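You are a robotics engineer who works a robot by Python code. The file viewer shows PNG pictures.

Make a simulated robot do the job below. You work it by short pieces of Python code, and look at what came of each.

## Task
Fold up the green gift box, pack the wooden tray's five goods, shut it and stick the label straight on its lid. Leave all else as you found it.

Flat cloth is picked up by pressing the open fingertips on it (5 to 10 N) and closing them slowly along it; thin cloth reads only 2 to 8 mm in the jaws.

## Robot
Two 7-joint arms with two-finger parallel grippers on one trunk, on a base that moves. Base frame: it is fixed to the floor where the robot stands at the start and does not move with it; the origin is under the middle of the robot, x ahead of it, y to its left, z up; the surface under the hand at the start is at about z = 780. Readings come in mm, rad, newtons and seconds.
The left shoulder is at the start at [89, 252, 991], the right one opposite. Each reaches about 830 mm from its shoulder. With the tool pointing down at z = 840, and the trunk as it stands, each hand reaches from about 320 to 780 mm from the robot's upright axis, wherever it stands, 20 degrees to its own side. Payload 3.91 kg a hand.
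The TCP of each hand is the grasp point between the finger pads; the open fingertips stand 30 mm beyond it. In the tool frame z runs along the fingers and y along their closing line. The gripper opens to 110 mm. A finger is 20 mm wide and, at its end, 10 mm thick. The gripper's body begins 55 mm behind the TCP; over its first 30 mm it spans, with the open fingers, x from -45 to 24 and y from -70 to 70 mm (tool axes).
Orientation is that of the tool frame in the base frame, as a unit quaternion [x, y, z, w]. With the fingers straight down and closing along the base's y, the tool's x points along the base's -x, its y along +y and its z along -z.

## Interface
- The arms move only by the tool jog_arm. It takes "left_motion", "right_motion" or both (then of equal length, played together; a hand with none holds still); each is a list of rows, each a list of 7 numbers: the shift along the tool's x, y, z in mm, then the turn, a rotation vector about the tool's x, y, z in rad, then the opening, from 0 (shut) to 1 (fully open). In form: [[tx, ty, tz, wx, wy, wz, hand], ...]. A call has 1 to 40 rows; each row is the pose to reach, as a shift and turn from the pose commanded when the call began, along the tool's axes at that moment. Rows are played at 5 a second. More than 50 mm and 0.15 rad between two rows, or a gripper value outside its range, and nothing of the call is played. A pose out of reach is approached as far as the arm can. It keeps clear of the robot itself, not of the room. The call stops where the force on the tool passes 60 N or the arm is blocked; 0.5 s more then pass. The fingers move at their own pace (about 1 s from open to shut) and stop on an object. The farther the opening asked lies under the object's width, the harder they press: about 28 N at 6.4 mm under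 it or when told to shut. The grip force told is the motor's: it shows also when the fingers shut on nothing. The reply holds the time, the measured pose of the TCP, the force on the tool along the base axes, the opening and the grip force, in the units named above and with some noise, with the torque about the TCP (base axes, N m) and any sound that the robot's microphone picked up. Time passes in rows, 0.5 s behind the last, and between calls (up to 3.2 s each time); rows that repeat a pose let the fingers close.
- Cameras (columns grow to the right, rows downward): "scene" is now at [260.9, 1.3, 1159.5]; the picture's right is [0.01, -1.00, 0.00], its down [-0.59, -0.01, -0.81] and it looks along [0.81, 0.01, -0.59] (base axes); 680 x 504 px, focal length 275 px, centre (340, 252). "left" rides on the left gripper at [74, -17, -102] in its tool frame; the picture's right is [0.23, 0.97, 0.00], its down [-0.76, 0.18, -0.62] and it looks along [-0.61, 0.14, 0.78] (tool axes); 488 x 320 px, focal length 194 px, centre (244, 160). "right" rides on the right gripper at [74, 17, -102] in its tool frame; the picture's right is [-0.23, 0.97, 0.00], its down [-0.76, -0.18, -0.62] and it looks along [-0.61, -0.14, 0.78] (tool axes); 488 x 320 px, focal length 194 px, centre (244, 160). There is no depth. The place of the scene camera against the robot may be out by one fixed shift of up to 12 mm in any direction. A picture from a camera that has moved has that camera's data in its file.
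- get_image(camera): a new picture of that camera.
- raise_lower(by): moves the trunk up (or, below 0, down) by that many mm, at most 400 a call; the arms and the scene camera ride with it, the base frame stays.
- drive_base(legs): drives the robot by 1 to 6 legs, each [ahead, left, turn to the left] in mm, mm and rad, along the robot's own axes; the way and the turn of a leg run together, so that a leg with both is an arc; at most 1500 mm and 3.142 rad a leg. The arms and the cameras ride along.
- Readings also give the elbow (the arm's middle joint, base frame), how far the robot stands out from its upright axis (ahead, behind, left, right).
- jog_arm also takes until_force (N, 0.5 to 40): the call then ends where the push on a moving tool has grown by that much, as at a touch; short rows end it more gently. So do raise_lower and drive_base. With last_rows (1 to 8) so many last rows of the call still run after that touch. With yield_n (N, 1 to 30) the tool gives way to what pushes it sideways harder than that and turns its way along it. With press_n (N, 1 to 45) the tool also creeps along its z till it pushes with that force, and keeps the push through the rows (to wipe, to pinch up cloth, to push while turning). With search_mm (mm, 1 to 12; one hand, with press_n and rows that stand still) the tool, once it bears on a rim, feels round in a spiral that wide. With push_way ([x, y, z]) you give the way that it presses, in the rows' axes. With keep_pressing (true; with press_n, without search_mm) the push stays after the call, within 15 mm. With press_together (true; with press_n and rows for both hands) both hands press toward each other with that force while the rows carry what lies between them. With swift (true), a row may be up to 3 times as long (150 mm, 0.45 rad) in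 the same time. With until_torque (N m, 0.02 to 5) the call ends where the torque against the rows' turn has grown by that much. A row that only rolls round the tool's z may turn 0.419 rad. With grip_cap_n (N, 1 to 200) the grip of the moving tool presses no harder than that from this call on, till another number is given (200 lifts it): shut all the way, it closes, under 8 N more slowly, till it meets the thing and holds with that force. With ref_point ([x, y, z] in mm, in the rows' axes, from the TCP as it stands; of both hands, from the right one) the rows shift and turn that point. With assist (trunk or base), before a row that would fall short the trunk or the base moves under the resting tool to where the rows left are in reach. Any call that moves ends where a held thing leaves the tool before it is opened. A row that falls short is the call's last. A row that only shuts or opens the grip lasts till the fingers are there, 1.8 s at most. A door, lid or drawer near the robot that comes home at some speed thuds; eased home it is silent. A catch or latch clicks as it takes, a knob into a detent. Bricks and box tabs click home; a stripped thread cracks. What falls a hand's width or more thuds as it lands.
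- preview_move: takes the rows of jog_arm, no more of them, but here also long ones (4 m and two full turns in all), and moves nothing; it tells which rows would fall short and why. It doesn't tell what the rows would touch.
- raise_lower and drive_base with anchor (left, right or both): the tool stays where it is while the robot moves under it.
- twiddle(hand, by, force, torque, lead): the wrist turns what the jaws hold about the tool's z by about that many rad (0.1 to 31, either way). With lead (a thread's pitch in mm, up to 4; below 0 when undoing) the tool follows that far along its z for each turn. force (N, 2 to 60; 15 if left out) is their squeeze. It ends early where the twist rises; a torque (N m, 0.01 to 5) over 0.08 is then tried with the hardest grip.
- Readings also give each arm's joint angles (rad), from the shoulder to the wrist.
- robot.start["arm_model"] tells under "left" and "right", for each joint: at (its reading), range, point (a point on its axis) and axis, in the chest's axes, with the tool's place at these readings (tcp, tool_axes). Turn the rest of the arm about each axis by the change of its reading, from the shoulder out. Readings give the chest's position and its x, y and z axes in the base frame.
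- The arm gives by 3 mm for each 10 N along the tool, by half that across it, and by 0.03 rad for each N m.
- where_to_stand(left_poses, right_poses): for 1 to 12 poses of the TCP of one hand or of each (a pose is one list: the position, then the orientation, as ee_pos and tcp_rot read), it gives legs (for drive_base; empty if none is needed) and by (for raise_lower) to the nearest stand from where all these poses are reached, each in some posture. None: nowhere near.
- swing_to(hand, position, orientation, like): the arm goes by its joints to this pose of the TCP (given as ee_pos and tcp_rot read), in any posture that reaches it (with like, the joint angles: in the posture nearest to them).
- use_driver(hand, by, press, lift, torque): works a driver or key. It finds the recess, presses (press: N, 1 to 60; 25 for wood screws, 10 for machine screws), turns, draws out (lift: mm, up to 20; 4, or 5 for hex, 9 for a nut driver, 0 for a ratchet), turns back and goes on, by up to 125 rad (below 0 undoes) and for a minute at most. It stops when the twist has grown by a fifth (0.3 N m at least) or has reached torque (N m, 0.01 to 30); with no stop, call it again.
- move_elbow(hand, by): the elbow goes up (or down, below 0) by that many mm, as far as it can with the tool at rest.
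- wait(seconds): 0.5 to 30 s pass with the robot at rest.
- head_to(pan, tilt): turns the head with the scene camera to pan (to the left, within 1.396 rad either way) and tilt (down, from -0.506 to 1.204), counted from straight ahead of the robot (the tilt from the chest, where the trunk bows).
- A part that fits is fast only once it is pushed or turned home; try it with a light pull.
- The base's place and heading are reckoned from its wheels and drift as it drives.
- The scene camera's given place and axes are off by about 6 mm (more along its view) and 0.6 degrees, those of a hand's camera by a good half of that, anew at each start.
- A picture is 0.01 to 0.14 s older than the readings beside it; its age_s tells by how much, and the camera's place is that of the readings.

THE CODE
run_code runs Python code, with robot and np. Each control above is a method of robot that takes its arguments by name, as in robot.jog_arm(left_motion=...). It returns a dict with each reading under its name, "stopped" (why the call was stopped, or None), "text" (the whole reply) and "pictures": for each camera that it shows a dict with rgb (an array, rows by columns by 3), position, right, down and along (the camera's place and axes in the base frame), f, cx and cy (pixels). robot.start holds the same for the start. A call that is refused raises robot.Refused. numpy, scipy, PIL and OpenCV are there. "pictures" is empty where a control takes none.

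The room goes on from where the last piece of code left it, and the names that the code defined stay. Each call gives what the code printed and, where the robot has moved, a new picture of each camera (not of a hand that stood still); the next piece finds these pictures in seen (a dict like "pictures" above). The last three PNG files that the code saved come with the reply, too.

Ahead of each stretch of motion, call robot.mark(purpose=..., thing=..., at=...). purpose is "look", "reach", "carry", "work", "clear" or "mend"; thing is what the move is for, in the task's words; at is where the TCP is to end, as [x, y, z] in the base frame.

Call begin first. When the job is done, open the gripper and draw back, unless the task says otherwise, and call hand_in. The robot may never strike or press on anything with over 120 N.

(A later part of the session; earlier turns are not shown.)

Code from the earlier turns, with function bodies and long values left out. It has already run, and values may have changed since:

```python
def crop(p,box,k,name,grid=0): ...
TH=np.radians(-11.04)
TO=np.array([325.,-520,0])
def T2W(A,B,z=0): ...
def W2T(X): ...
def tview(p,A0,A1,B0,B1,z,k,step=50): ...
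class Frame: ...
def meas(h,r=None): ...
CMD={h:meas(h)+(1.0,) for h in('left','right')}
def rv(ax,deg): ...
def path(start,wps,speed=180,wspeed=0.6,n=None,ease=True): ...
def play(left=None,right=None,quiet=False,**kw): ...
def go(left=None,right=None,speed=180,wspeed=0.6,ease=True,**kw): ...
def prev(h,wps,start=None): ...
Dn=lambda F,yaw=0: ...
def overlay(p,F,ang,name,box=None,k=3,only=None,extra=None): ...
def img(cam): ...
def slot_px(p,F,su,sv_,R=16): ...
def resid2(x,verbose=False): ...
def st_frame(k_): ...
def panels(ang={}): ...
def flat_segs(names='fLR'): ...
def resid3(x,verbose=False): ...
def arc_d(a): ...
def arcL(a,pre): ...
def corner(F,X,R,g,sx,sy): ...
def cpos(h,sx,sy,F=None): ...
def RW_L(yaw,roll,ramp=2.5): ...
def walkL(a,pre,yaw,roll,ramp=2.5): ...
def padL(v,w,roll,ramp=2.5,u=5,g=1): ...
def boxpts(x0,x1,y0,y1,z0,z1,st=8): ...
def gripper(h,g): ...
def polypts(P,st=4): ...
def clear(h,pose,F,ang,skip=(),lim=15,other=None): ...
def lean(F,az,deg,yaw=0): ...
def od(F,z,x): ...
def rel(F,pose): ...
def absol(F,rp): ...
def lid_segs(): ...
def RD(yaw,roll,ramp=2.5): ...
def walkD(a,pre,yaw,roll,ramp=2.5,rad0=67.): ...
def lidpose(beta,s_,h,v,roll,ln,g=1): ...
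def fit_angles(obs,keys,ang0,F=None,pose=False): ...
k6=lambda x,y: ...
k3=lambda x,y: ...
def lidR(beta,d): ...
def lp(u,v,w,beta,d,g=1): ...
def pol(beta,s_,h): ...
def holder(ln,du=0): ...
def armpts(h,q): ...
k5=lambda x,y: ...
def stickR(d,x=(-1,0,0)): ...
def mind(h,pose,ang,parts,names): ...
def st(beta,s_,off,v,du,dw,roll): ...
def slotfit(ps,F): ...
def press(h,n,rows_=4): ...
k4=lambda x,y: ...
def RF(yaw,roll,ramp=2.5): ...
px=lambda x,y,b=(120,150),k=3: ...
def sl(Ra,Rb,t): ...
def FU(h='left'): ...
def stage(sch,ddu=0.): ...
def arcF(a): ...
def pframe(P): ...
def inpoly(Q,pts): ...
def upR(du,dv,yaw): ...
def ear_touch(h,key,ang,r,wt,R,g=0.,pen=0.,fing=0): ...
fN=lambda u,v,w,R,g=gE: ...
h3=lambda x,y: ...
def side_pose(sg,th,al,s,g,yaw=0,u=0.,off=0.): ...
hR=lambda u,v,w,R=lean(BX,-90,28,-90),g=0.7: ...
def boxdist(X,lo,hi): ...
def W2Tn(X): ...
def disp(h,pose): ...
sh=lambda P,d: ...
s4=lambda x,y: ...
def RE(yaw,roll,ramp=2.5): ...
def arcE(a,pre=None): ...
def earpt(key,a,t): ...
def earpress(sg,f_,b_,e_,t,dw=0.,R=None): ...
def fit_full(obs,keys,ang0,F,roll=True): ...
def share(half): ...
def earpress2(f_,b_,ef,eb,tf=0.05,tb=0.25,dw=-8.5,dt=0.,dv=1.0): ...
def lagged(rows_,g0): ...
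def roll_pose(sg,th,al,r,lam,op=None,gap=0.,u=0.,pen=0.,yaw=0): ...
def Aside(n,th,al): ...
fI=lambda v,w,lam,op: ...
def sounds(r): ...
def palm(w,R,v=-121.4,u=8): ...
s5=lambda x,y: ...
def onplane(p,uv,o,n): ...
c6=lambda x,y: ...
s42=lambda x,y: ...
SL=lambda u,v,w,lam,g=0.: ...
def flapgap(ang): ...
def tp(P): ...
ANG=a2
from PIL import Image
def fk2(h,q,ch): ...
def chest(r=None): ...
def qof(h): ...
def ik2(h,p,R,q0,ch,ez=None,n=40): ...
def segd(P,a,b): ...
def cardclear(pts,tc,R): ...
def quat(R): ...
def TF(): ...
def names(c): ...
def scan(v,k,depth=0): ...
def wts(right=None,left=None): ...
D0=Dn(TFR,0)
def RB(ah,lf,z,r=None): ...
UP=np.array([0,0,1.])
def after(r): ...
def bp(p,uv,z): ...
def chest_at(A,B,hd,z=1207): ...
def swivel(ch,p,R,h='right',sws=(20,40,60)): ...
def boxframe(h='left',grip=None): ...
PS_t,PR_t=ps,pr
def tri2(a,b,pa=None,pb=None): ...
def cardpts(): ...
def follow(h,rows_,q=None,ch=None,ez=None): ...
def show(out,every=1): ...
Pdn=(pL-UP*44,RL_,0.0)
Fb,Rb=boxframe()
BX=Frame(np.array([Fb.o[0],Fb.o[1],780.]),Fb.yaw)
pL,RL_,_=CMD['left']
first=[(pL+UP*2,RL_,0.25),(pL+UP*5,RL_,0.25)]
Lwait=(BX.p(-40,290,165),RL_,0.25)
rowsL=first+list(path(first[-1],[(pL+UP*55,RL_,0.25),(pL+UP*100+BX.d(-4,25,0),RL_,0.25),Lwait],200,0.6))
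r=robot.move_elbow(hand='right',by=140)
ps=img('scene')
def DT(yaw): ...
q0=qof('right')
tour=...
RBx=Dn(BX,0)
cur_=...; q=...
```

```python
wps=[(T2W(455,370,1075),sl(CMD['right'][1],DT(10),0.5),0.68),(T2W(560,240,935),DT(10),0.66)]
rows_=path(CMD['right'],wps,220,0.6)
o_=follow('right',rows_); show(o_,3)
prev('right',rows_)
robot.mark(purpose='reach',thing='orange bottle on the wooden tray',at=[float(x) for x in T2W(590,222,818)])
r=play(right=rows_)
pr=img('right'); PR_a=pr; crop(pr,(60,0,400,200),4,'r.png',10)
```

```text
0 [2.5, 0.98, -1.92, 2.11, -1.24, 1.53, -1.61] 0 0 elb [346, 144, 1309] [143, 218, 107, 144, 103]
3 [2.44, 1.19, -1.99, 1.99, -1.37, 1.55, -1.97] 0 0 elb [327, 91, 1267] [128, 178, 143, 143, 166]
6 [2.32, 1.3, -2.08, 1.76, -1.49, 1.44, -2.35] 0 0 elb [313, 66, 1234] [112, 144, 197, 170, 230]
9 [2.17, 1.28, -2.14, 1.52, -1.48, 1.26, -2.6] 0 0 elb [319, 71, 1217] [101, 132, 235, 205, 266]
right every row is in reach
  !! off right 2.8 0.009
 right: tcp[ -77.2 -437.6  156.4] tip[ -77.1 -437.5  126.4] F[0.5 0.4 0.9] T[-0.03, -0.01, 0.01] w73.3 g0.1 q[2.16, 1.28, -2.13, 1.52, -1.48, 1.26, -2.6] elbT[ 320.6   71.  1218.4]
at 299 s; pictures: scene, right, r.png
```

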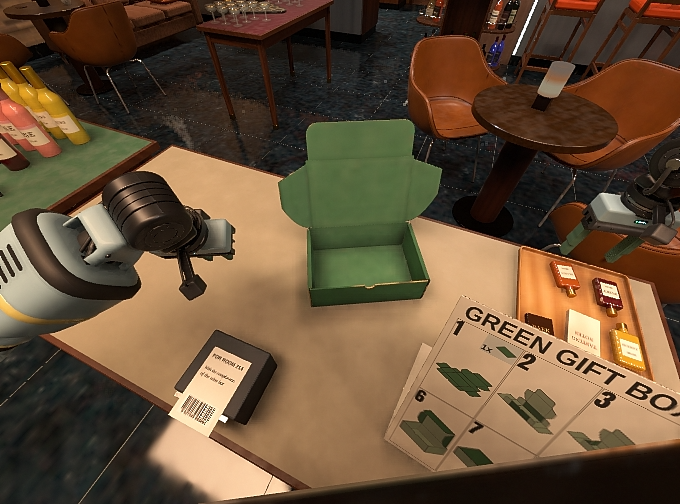

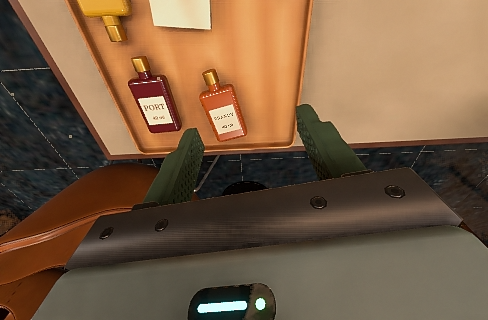

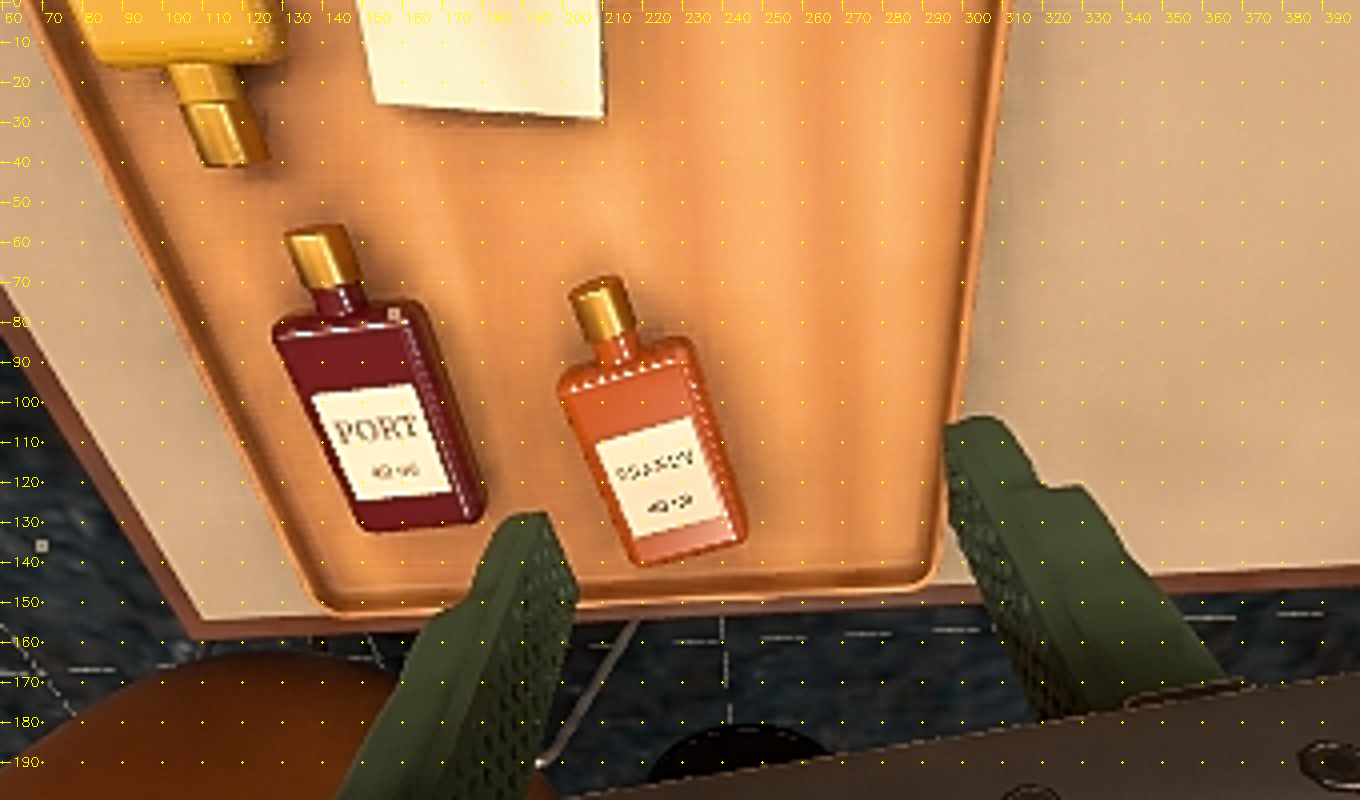

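```python
bl=[(208.3,110.3),(231.8,103.8),(241.8,128),(218.8,134.3)]; bs=[(576,279.3),(561.3,276.7),(557.5,264.7),(571.5,266.8)]
pl_=[(137.8,98.3),(163,95.3),(172.5,122.3),(148.8,124.5)]; pt=[(129,161.3),(139.5,159.5),(145,169),(135.5,170.7)]; ps2=[(620.5,299),(602.7,292.3),(600.5,281.5),(617,286)]
for a_,b_ in zip(bl,bs): print('brandy',tri2(a_,b_,pr,PS_t))
for a_,b_,c2 in zip(pl_,pt,ps2): print('port',tri2(a_,b_,pr,PR_t),tri2(a_,c2,pr,PS_t))
print('notes',tri2((210.7,29),(152,135.2),pr,PR_t),tri2((153.3,25),(129.5,136.7),pr,PR_t),tri2((210.7,29),(570,308.5),pr,PS_t),tri2((153.3,25),(600.5,320.7),pr,PS_t))
print('table corner',tri2((108.5,159),(121,186.3),pr,PR_t), 'inner',tri2((110.7,154.3),(122.3,184),pr,PR_t))
im=tview(pr,440,700,40,340,806,4)
print(type(im))
```

```text
brandy ([588, 194, 803], np.float64(0.1))
brandy ([582, 225, 803], np.float64(1.0))
brandy ([613, 235, 807], np.float64(1.0))
brandy ([622, 203, 805], np.float64(1.0))
port ([569, 109, 799], np.float64(1.9)) ([566, 113, 807], np.float64(2.5))
port ([566, 143, 803], np.float64(0.5)) ([563, 149, 814], np.float64(2.3))
port ([596, 147, 811], np.float64(3.3)) ([599, 147, 808], np.float64(0.4))
port ([601, 113, 805], np.float64(3.0)) ([600, 115, 808], np.float64(1.4))
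notes ([504, 210, 795], np.float64(0.3)) ([497, 152, 794], np.float64(1.5)) ([504, 210, 798], np.float64(1.5)) ([497, 153, 799], np.float64(1.7))
table corner ([669, 12, 784], np.float64(3.3)) inner ([665, 16, 778], np.float64(1.7))
<class 'numpy.ndarray'>
at 299 s; pictures: none, as the robot has not moved
```

```python
def topv(p,A0,A1,B0,B1,z,k=4,name='s.png',step=20):
    from PIL import ImageDraw
    from scipy.ndimage import map_coordinates
    As=np.arange(A1,A0,-1/k); Bs=np.arange(B1,B0,-1/k); Ag,Bg=np.meshgrid(As,Bs,indexing='ij')
    a_,b_=TF(); X=TO+Ag[...,None]*a_+Bg[...,None]*b_+np.array([0,0,z]); d=X-np.array(p['position'])
    zz=d@np.array(p['along']); u=p['cx']+p['f']*(d@np.array(p['right']))/zz; v=p['cy']+p['f']*(d@np.array(p['down']))/zz
    im=np.stack([map_coordinates(p['rgb'][...,c].astype(float),[v-0.5,u-0.5],order=3,mode='constant') for c in range(3)],-1)
    I=Image.fromarray(np.clip(im,0,255).astype('uint8')); dr=ImageDraw.Draw(I)
    for A in range(int(np.ceil(A0/step)*step),int(A1),step):
        dr.text((2,(A1-A)*k-5),str(A),fill=(0,255,255))
        for B in range(int(np.ceil(B0/step)*step),int(B1),step): dr.ellipse([(B1-B)*k-1.5,(A1-A)*k-1.5,(B1-B)*k+1.5,(A1-A)*k+1.5],fill=(0,0,255))
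    for B in range(int(np.ceil(B0/step)*step),int(B1),step): dr.text(((B1-B)*k-8,2),str(B),fill=(0,255,255))
    I.save(name)
topv(pr,460,690,50,330,805,4.5,'r.png')
topv(PR_t,330,690,50,330,802,3.5,'s.png')
```

```text
at 299 s; pictures: r.png, s.png
```

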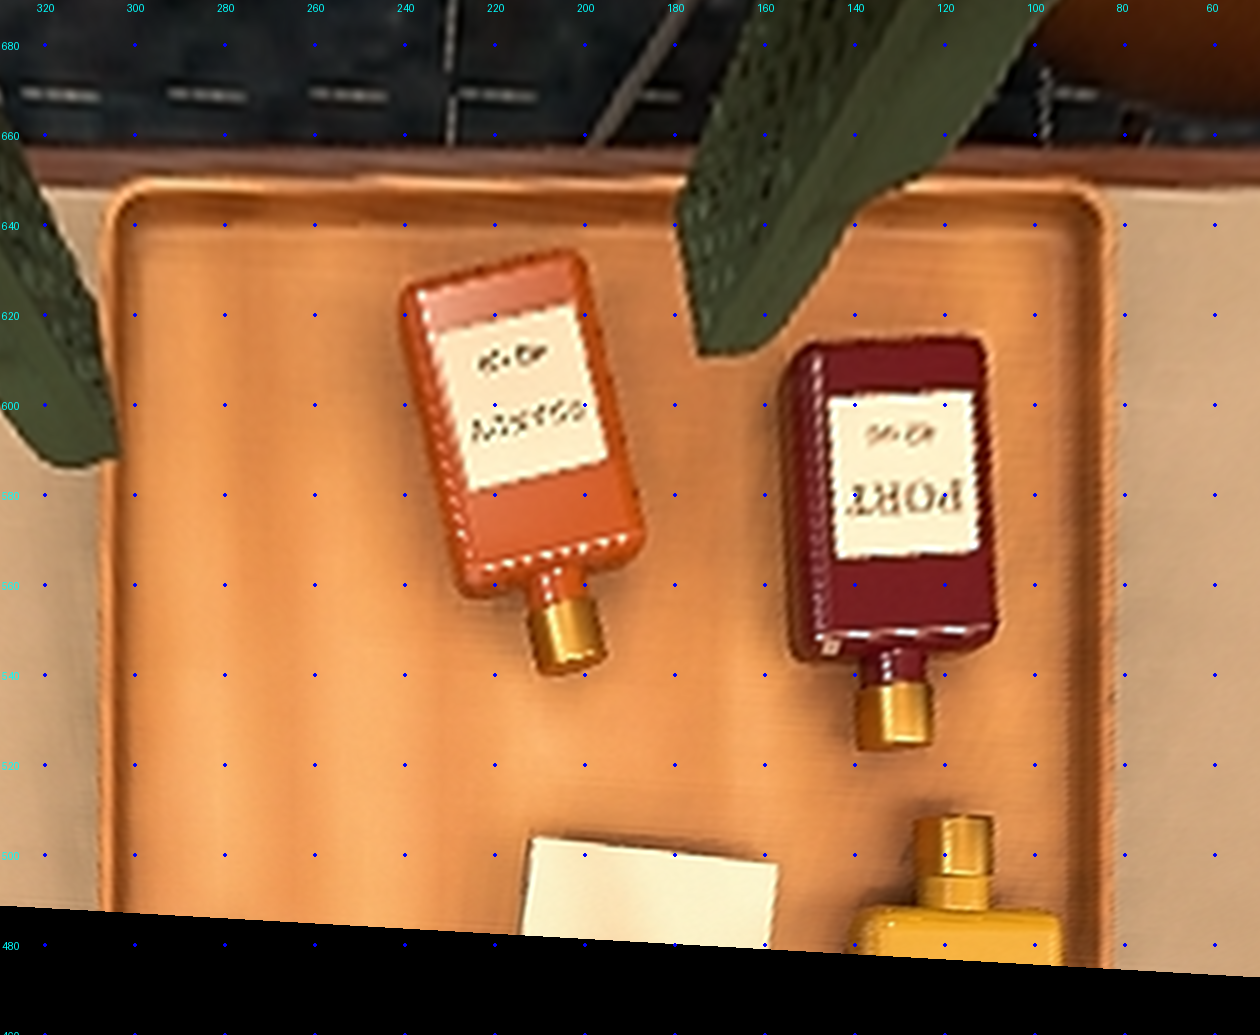

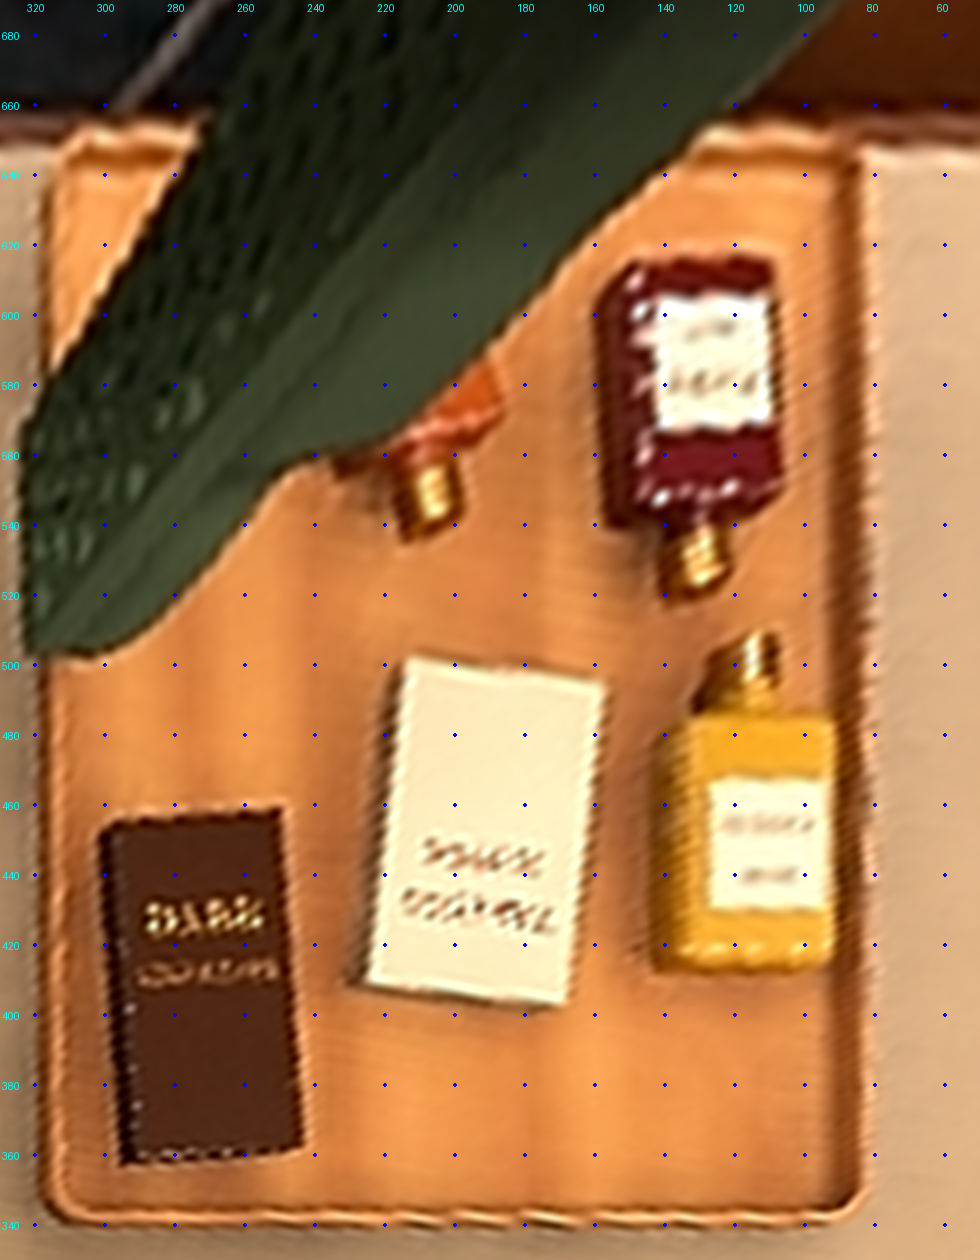

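```python
def pick(a_,b_,yw,z,op,thing,cap=200,pre=45):
    g_=T2W(a_,b_,z); R_=DT(yw)
    rows_=list(path(CMD['right'],[(g_+UP*pre,R_,op/110),(g_,R_,op/110)],130,0.6))
    o_=follow('right',rows_); print('clear',np.min([x[4] for x in o_],0),'q',np.round(o_[-1][0],2),'err',round(max(x[1] for x in o_),1))
    robot.mark(purpose='reach',thing=thing,at=[float(x) for x in g_])
    r=play(right=rows_,quiet=True)
    print('at',np.round(W2T(meas('right')[0]),1),r['right_ft_force'],r['stopped'])
    return r
r=pick(596,213.5,13,820,64,'brandy bottle on the wooden tray')
pr=img('right'); crop(pr,(120,40,380,220),5,'r.png',0)
```

```text
clear [ 76 114 246 216 277] q [ 1.8  1.1 -2.1  1.1 -1.3  1.  -2.9] err 0.0
  !! off right 2.6 0.008
at [594.6 211.3 820.5] [-0.6, 0.6, 0.0] None
at 301 s; pictures: scene, right, r.png
```

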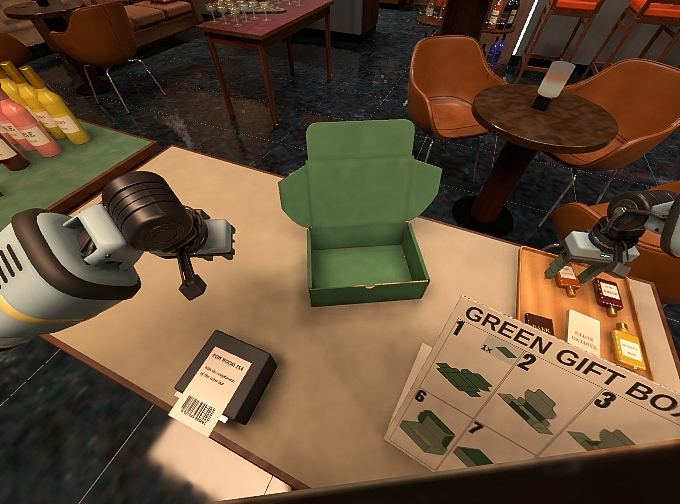

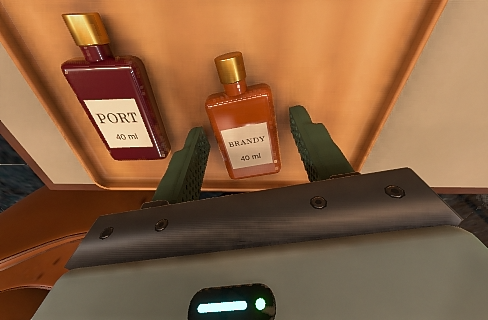

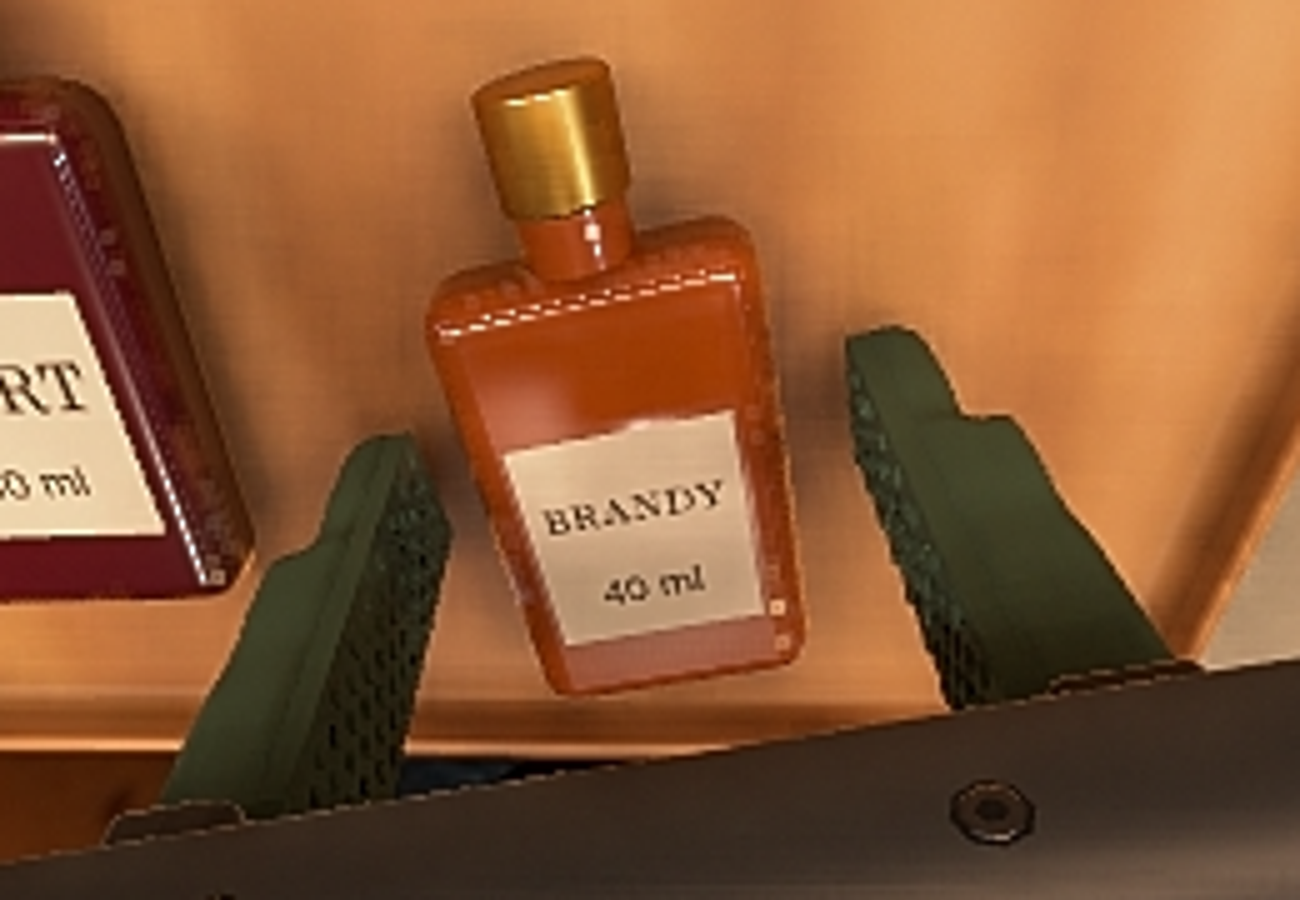

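```python
c5=lambda x,y:(120+x/5,40+y/5)
for a_,b_ in zip([c5(506,455),c5(733,411),c5(761,614),c5(568,646)],bl): print(tri2(a_,b_,pr,PR_a))
PR_b=pr
RBx=Dn(BX,0)
def grip(thing,cap=200):
    p_,R_,_=CMD['right']
    robot.mark(purpose='reach',thing=thing,at=[float(x) for x in p_])
    r=play(right=[(p_,R_,0.0)],quiet=True,grip_cap_n=cap)
    print('grip',r['right_grip_width'],r['right_grasp_force'],r['right_ft_force'],np.round(W2T(meas('right')[0]),1))
    return r
def carry_rows(u_,v_,w_above,zmid=945,speed=230):
    p_,R_,_=CMD['right']; e_=BX.p(u_,v_,w_above); a0_=W2T(p_); a1_=W2T(e_)
    mid=T2W(max((a0_[0]+a1_[0])/2,480),(a0_[1]+a1_[1])/2,zmid)
    return list(path(CMD['right'],[(p_+UP*45,R_,0.0),(mid,sl(R_,RBx,0.5),0.0),(e_,RBx,0.0)],speed,0.6))
r=grip('brandy bottle on the wooden tray')
rows_=carry_rows(0,60,135)
o_=follow('right',rows_); print(np.min([x[4] for x in o_],0),max(x[1] for x in o_))
for P_ in rows_: print(np.round(BX.inv(P_[0])),clear('right',(P_[0],P_[1],0.4),BX,ANG,lim=30))
```

```text
([588, 194, 804], np.float64(1.7))
([584, 224, 799], np.float64(1.6))
([622, 233, 794], np.float64(3.8))
([626, 201, 799], np.float64(1.8))
grip 45.1 27.4 [0.4, -0.1, 0.2] [594.5 211.  820.4]
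[ 80  99 118  89 168] 0.022132961944284574
[ -62. -481.   64.] []
[ -62. -481.   85.] []
[ -62. -476.   99.] []
[ -60. -461.  112.] []
[ -57. -436.  125.] []
[ -53. -401.  138.] []
[ -48. -357.  148.] []
[ -43. -310.  157.] []
[ -37. -262.  162.] []
[ -32. -218.  165.] []
[ -28. -180.  165.] []
[ -23. -143.  164.] []
[ -19. -108.  163.] []
[-15. -73. 160.] []
[-12. -41. 156.] []
[ -8. -12. 152.] []
[ -5.  15. 147.] []
[ -2.  39. 141.] []
[ -0.  60. 135.] []
at 303 s; pictures: scene, right
```

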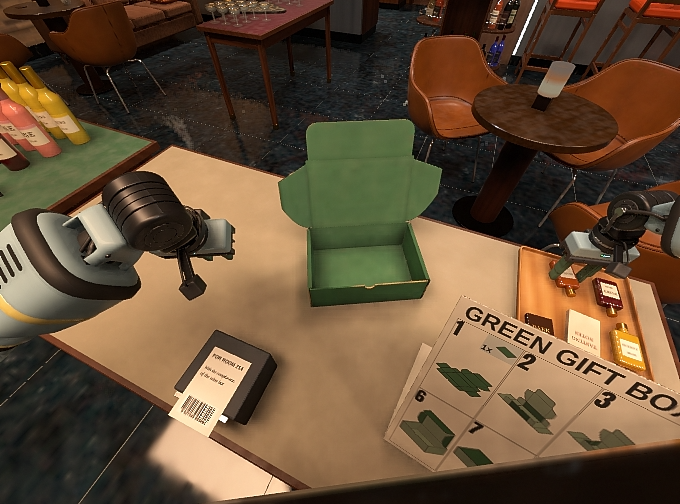

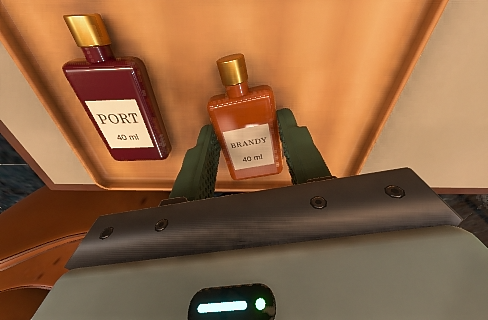

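```python
def carry(u_,v_,w_,thing,zmid=940):
    p_,R_,_=CMD['right']; e_=BX.p(u_,v_,w_); a0_=W2T(p_); a1_=W2T(e_)
    mid=T2W(max((a0_[0]+a1_[0])/2,485),(a0_[1]+a1_[1])/2,zmid)
    rows_=list(path(CMD['right'],[(p_+UP*45,R_,0.0),(mid,sl(R_,RBx,0.55),0.0),(BX.p(u_,v_-12,140),RBx,0.0),(BX.p(u_,v_,105),RBx,0.0),(BX.p(u_,v_,w_+22),RBx,0.0)],230,0.6))
    rows_+= [(BX.p(u_,v_,w_+d_),RBx,0.0) for d_ in (10,3,0)]
    o_=follow('right',rows_); cl=np.min([x[4] for x in o_],0); print(len(rows_),'clear',cl,'err',round(max(x[1] for x in o_),1))
    assert cl.min()>25 and max(x[1] for x in o_)<3
    robot.mark(purpose='carry',thing=thing,at=[float(x) for x in e_])
    r=play(right=rows_); print(FU('right'),sounds(r),r['stopped'])
    return r
r=carry(10,66,40,'brandy bottle into the green gift box')
pr=img('right'); overlay(pr,BX,ANG,'r.png',(0,0,488,320),3)
```

```text
25 clear [ 47  45 125  95 173] err 0.1
 right: tcp[ 9.3 65.5 38.9] tip[ 9.4 65.3  8.9] F[ 0.1 -0.3 -0.7] T[0.02, -0.02, -0.04] w45.0 g28.0 q[1.77, 0.06, -2.0, 1.04, -1.47, 1.12, -2.14] elbT[ 347.6  450.7 1140.4]
[ 0.1 -0.3 -0.7] [] None
at 308 s; pictures: scene, right, r.png
```

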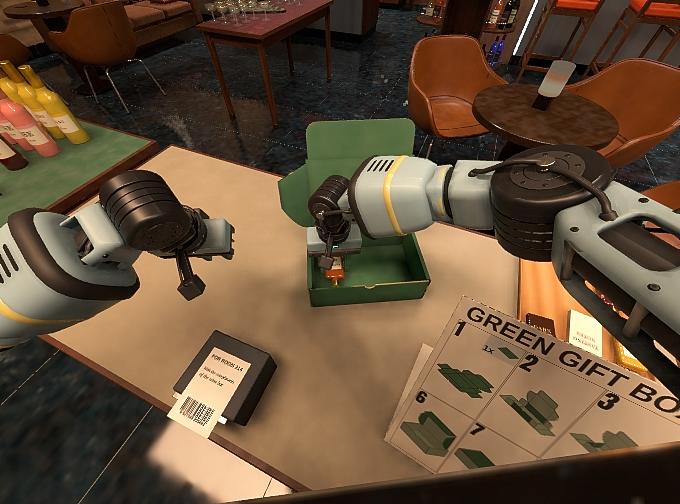

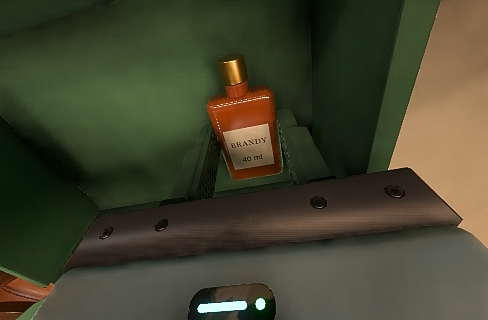

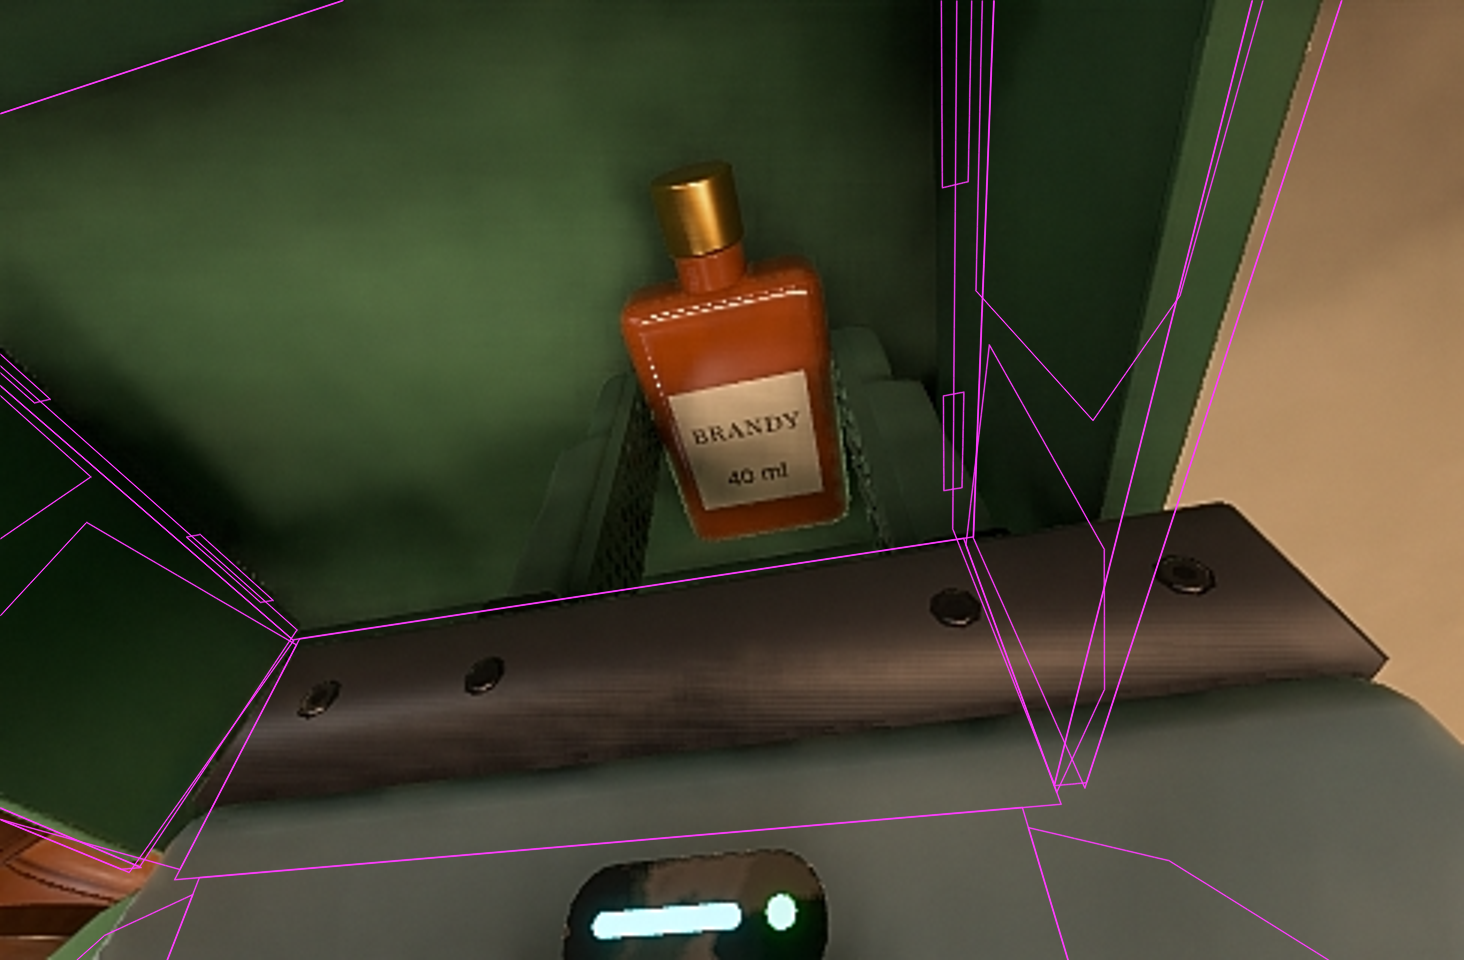

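```python
def setdown(thing,d=6,f=2.0):
    p_,R_,_=CMD['right']
    robot.mark(purpose='carry',thing=thing,at=[float(x) for x in p_-UP*d/2])
    n=int(np.ceil(d/2))
    r=play(right=[(p_-UP*d*(i+1)/n,R_,0.0) for i in range(n)],until_force=f); print(FU('right'),r['stopped'])
    return r
r=setdown('brandy bottle into the green gift box')
```

```text
right: tcp[ 9.2 65.6 38.7] tip[ 9.3 65.4  8.7] F[ 0.3  0.5 -0.7] T[0.01, 0.02, 0.04] w45.0 g27.9 q[1.77, 0.06, -2.0, 1.04, -1.47, 1.12, -2.14] elbT[ 347.6  450.7 1140.4]
  >> ["stopped in row 2 (right hand): the force on the tool changed by as much as was asked; the commanded pose now lies on the row's line, as far along as the tool got"]
[ 0.3  0.5 -0.7] stopped in row 2 (right hand): the force on the tool changed by as much as was asked; the commanded pose now lies on the row's line, as far along as the tool got
at 309 s; pictures: scene
```

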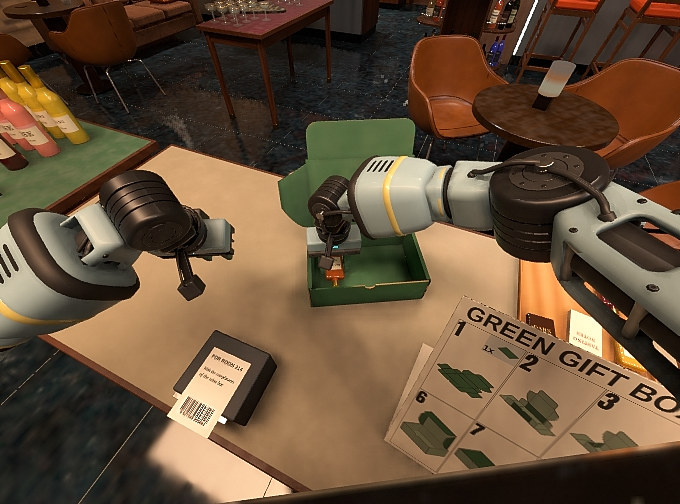

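```python
pc=[(83.5,100),(134.3,98.5),(152.7,146.7),(109,147.7)]
for a_,b_ in zip(pc,pl_): print(tri2(a_,b_,PR_b,PR_a),bp(PR_b,a_,802))
topv(PR_b,500,670,60,300,802,5,'r.png')
```

```text
([566, 115, 808], np.float64(0.7)) [569, 110]
([562, 149, 816], np.float64(0.9)) [568, 141]
([598, 147, 810], np.float64(0.8)) [604, 142]
([601, 115, 808], np.float64(0.1)) [605, 110]
at 309 s; pictures: r.png
```

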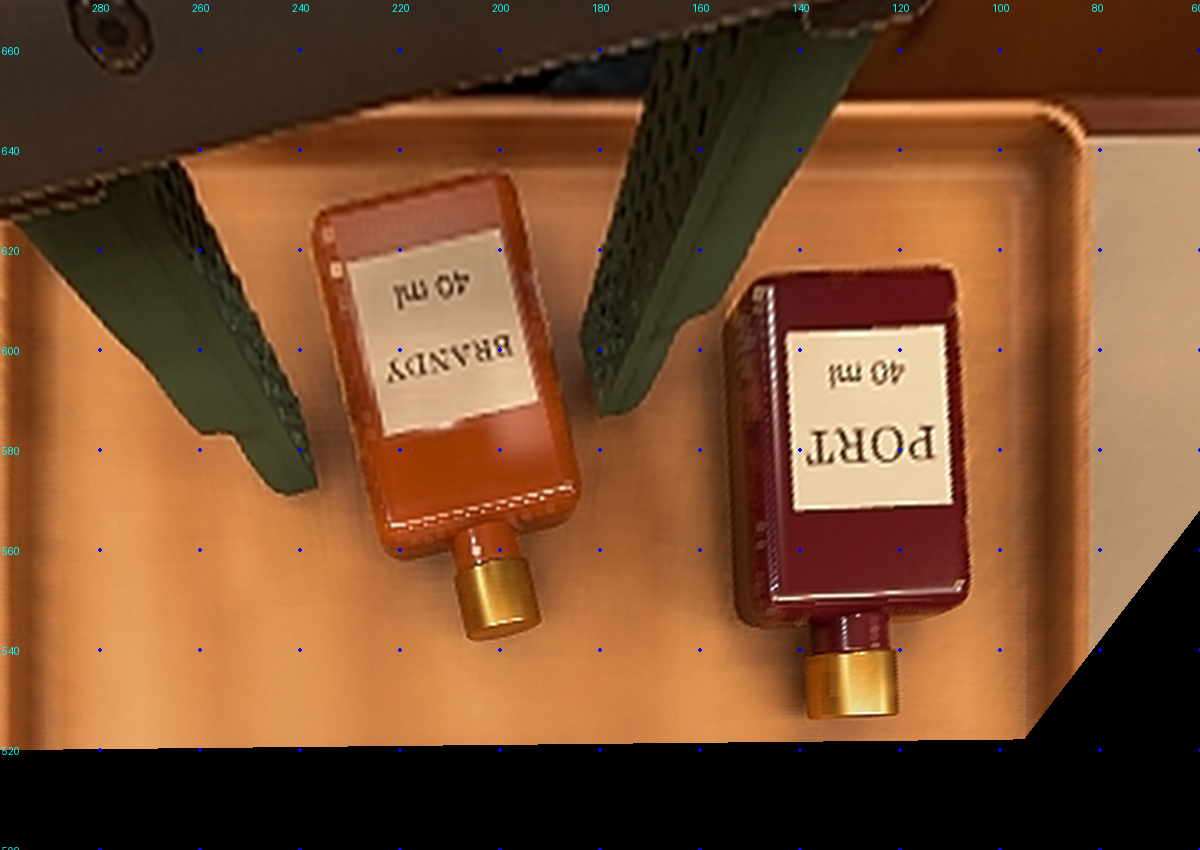

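```python
def release_and_reach(op_rel,a_,b_,yw,z,op,thing_old,thing,zmid=940,final=True,pre=50):
    p_,R_,_=CMD['right']; g_=T2W(a_,b_,z); Rg=DT(yw); a0_=W2T(p_); u_,v_,w_=BX.inv(p_)
    robot.mark(purpose='clear',thing=thing_old,at=[float(x) for x in BX.p(u_,v_,125)])
    r=play(right=[(p_,R_,op_rel/110)],quiet=True); print('open',r['right_grip_width'],sounds(r))
    mid=T2W(max((a0_[0]+a_)/2,485),(a0_[1]+b_)/2,zmid)
    wps=[(BX.p(u_,v_,w_+30),R_,op_rel/110),(BX.p(u_,v_,108),R_,op_rel/110),(BX.p(u_,v_-15,140),R_,op_rel/110),(mid,sl(R_,Rg,0.5),op/110),(g_+UP*pre,Rg,op/110)]
    if final: wps.append((g_+UP*14,Rg,op/110))
    rows_=list(path(CMD['right'],wps,230,0.6))
    if final: rows_+=[(g_+UP*4,Rg,op/110),(g_,Rg,op/110)]
    o_=follow('right',rows_); cl=np.min([x[4] for x in o_],0); print(len(rows_),'clear',cl,'err',round(max(x[1] for x in o_),1),np.round(o_[-1][0],2))
    assert cl.min()>25 and max(x[1] for x in o_)<3
    robot.mark(purpose='reach',thing=thing,at=[float(x) for x in g_])
    r=play(right=rows_); print('at',np.round(W2T(meas('right')[0]),1),r['right_ft_force'],sounds(r),r['stopped'])
    return r
r=release_and_reach(55,580,131,2,820,64,'brandy bottle','port bottle on the wooden tray')
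pr=img('right'); PR_c=pr; ps=img('scene'); overlay(ps,BX,ANG,'s.png',(270,190,450,320),6)
```

```text
open 55.2 []
26 clear [ 57  57 113  83 160] err 0.0 [ 1.9  1.2 -2.2  1.1 -1.3  1.  -2.9]
  !! off right 4.2 0.009
 right: tcp[-116.1 -544.2   36.9] tip[-116.2 -544.     6.9] F[-1.   0.  -0.2] T[0.01, 0.02, 0.0] w64.2 g0.0 q[1.87, 1.26, -2.18, 1.15, -1.27, 0.97, -2.86] elbT[ 324.6   77.8 1171.4]
at [577.6 129.7 816.9] [-1.0, -0.3, -0.2] [] None
at 315 s; pictures: scene, right, s.png
```

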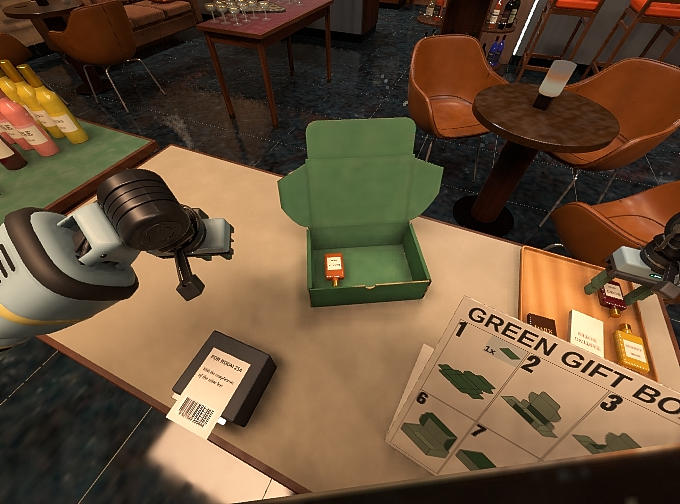

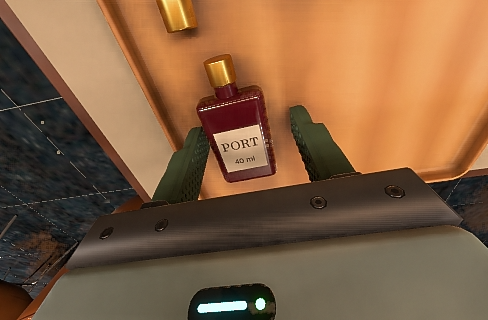

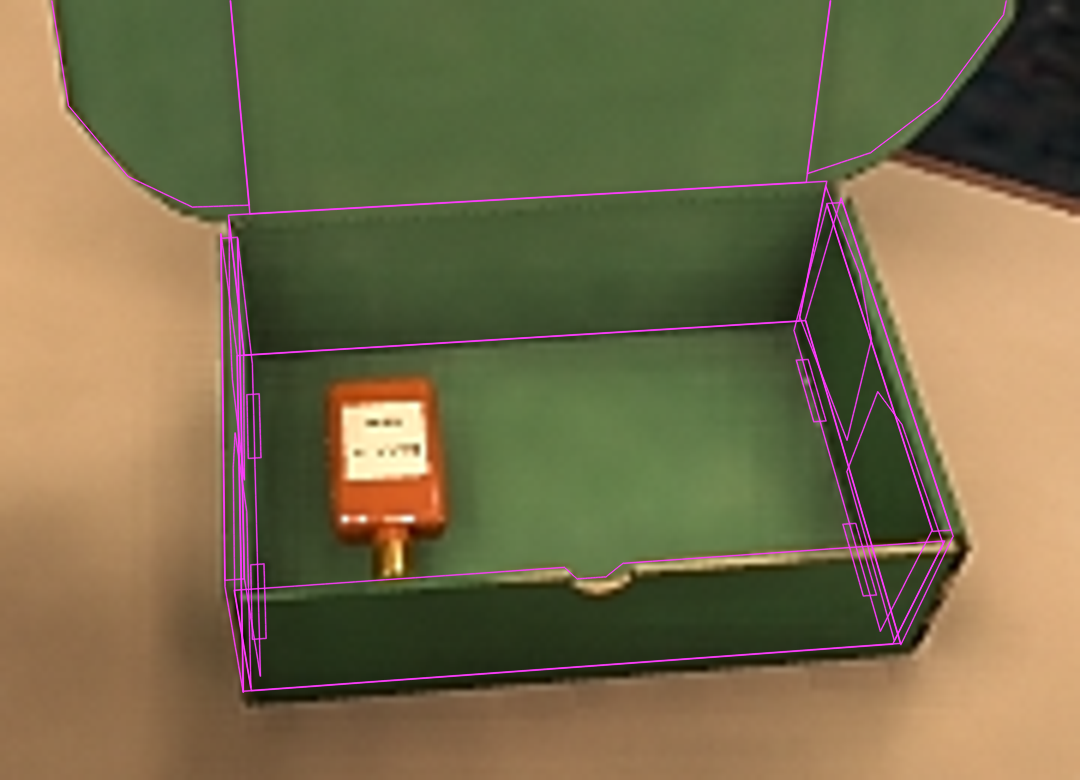

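```python
def grip(thing,cap=200,shift=(0,0,0)):
    p_,R_,_=CMD['right']; p_=p_+R_@np.array(shift,float)
    robot.mark(purpose='reach',thing=thing,at=[float(x) for x in p_])
    r=play(right=[(p_,R_,0.0)],quiet=True,grip_cap_n=cap)
    if r['right_grasp_force']<0.5*min(cap,26):
        r=play(right=[(p_,R_,0.0)]*2,quiet=True)
    print('grip',r['right_grip_width'],r['right_grasp_force'],r['right_ft_force'],np.round(W2T(meas('right')[0]),1))
    return r
r=grip('port bottle on the wooden tray',shift=(0,-3,0))
zp=meas('right')[0][2]-780
assert 36<r['right_grip_width']<50
r=carry(10,-1,zp+2,'port bottle into the green gift box')
if FU('right')[2]<1: r=setdown('port bottle into the green gift box',8)
pr=img('right')
```

```text
grip 45.2 28.1 [-0.6, 0.2, -1.2] [579.4 128.  816.5]
25 clear [ 57  70 123  93 166] err 0.1
 right: tcp[12.2 -1.4 38.4] tip[12.1 -1.4  8.4] F[-0.3  0.3 -1.1] T[0.02, -0.03, 0.03] w45.2 g27.9 q[1.77, 0.24, -1.98, 1.18, -1.53, 1.11, -2.17] elbT[ 378.2  396.9 1143.8]
[-0.3  0.3 -1.1] [] None
 right: tcp[11.   0.4 35.9] tip[10.8  0.4  5.9] F[ 0.9 -0.3  0.4] T[-0.0, 0.03, 0.03] w45.2 g28.0 q[1.76, 0.24, -1.98, 1.17, -1.53, 1.11, -2.17] elbT[ 372.4  400.5 1140. ]
  >> ["stopped in row 3 (right hand): the force on the tool changed by as much as was asked; the commanded pose now lies on the row's line, as far along as the tool got"]
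[ 0.9 -0.3  0.4] stopped in row 3 (right hand): the force on the tool changed by as much as was asked; the commanded pose now lies on the row's line, as far along as the tool got
at 323 s; pictures: scene, right
```

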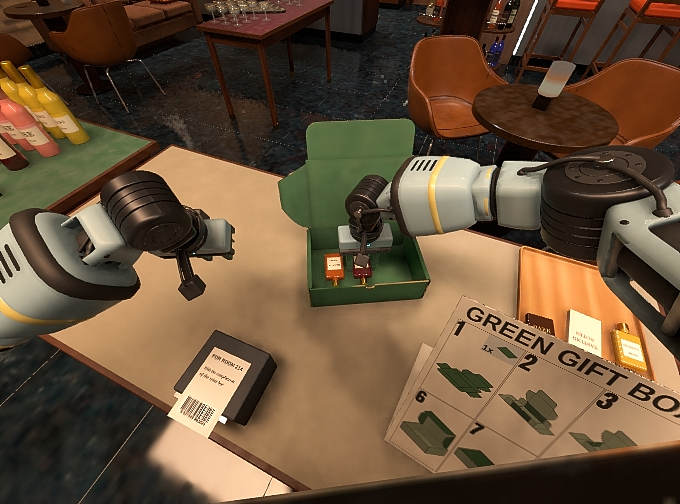

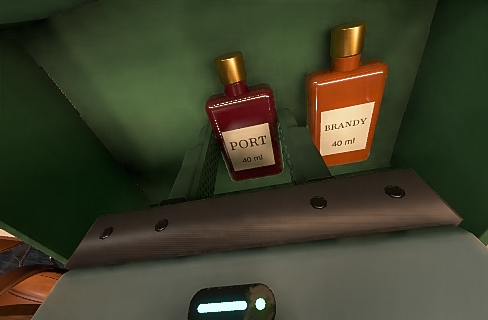

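```python
r=release_and_reach(54,451,115,0,820,53,'port bottle','yellow bottle on the wooden tray',final=False,pre=42)
pr=img('right'); PR_d=pr
topv(pr,380,540,50,240,806,6,'r.png',10); topv(pr,380,540,50,240,795,6,'s.png',10)
```

```text
open 54.1 []
20 clear [ 62  56 114  83 155] err 0.0 [ 2.1  1.7 -2.2  1.8 -1.7  1.2 -2.5]
  !! off right 2.6 0.009
 right: tcp[-233.2 -499.2   81.1] tip[-233.  -499.2   51.1] F[-0.3 -0.1  0.6] T[0.03, -0.01, -0.01] w54.1 g0.1 q[2.01, 1.73, -2.11, 1.78, -1.69, 1.14, -2.56] elbT[ 202.9  -15.1 1181.7]
at [453.1 113.8 861.1] [-0.2, -0.2, 0.6] [] None
at 328 s; pictures: scene, right, r.png, s.png
```

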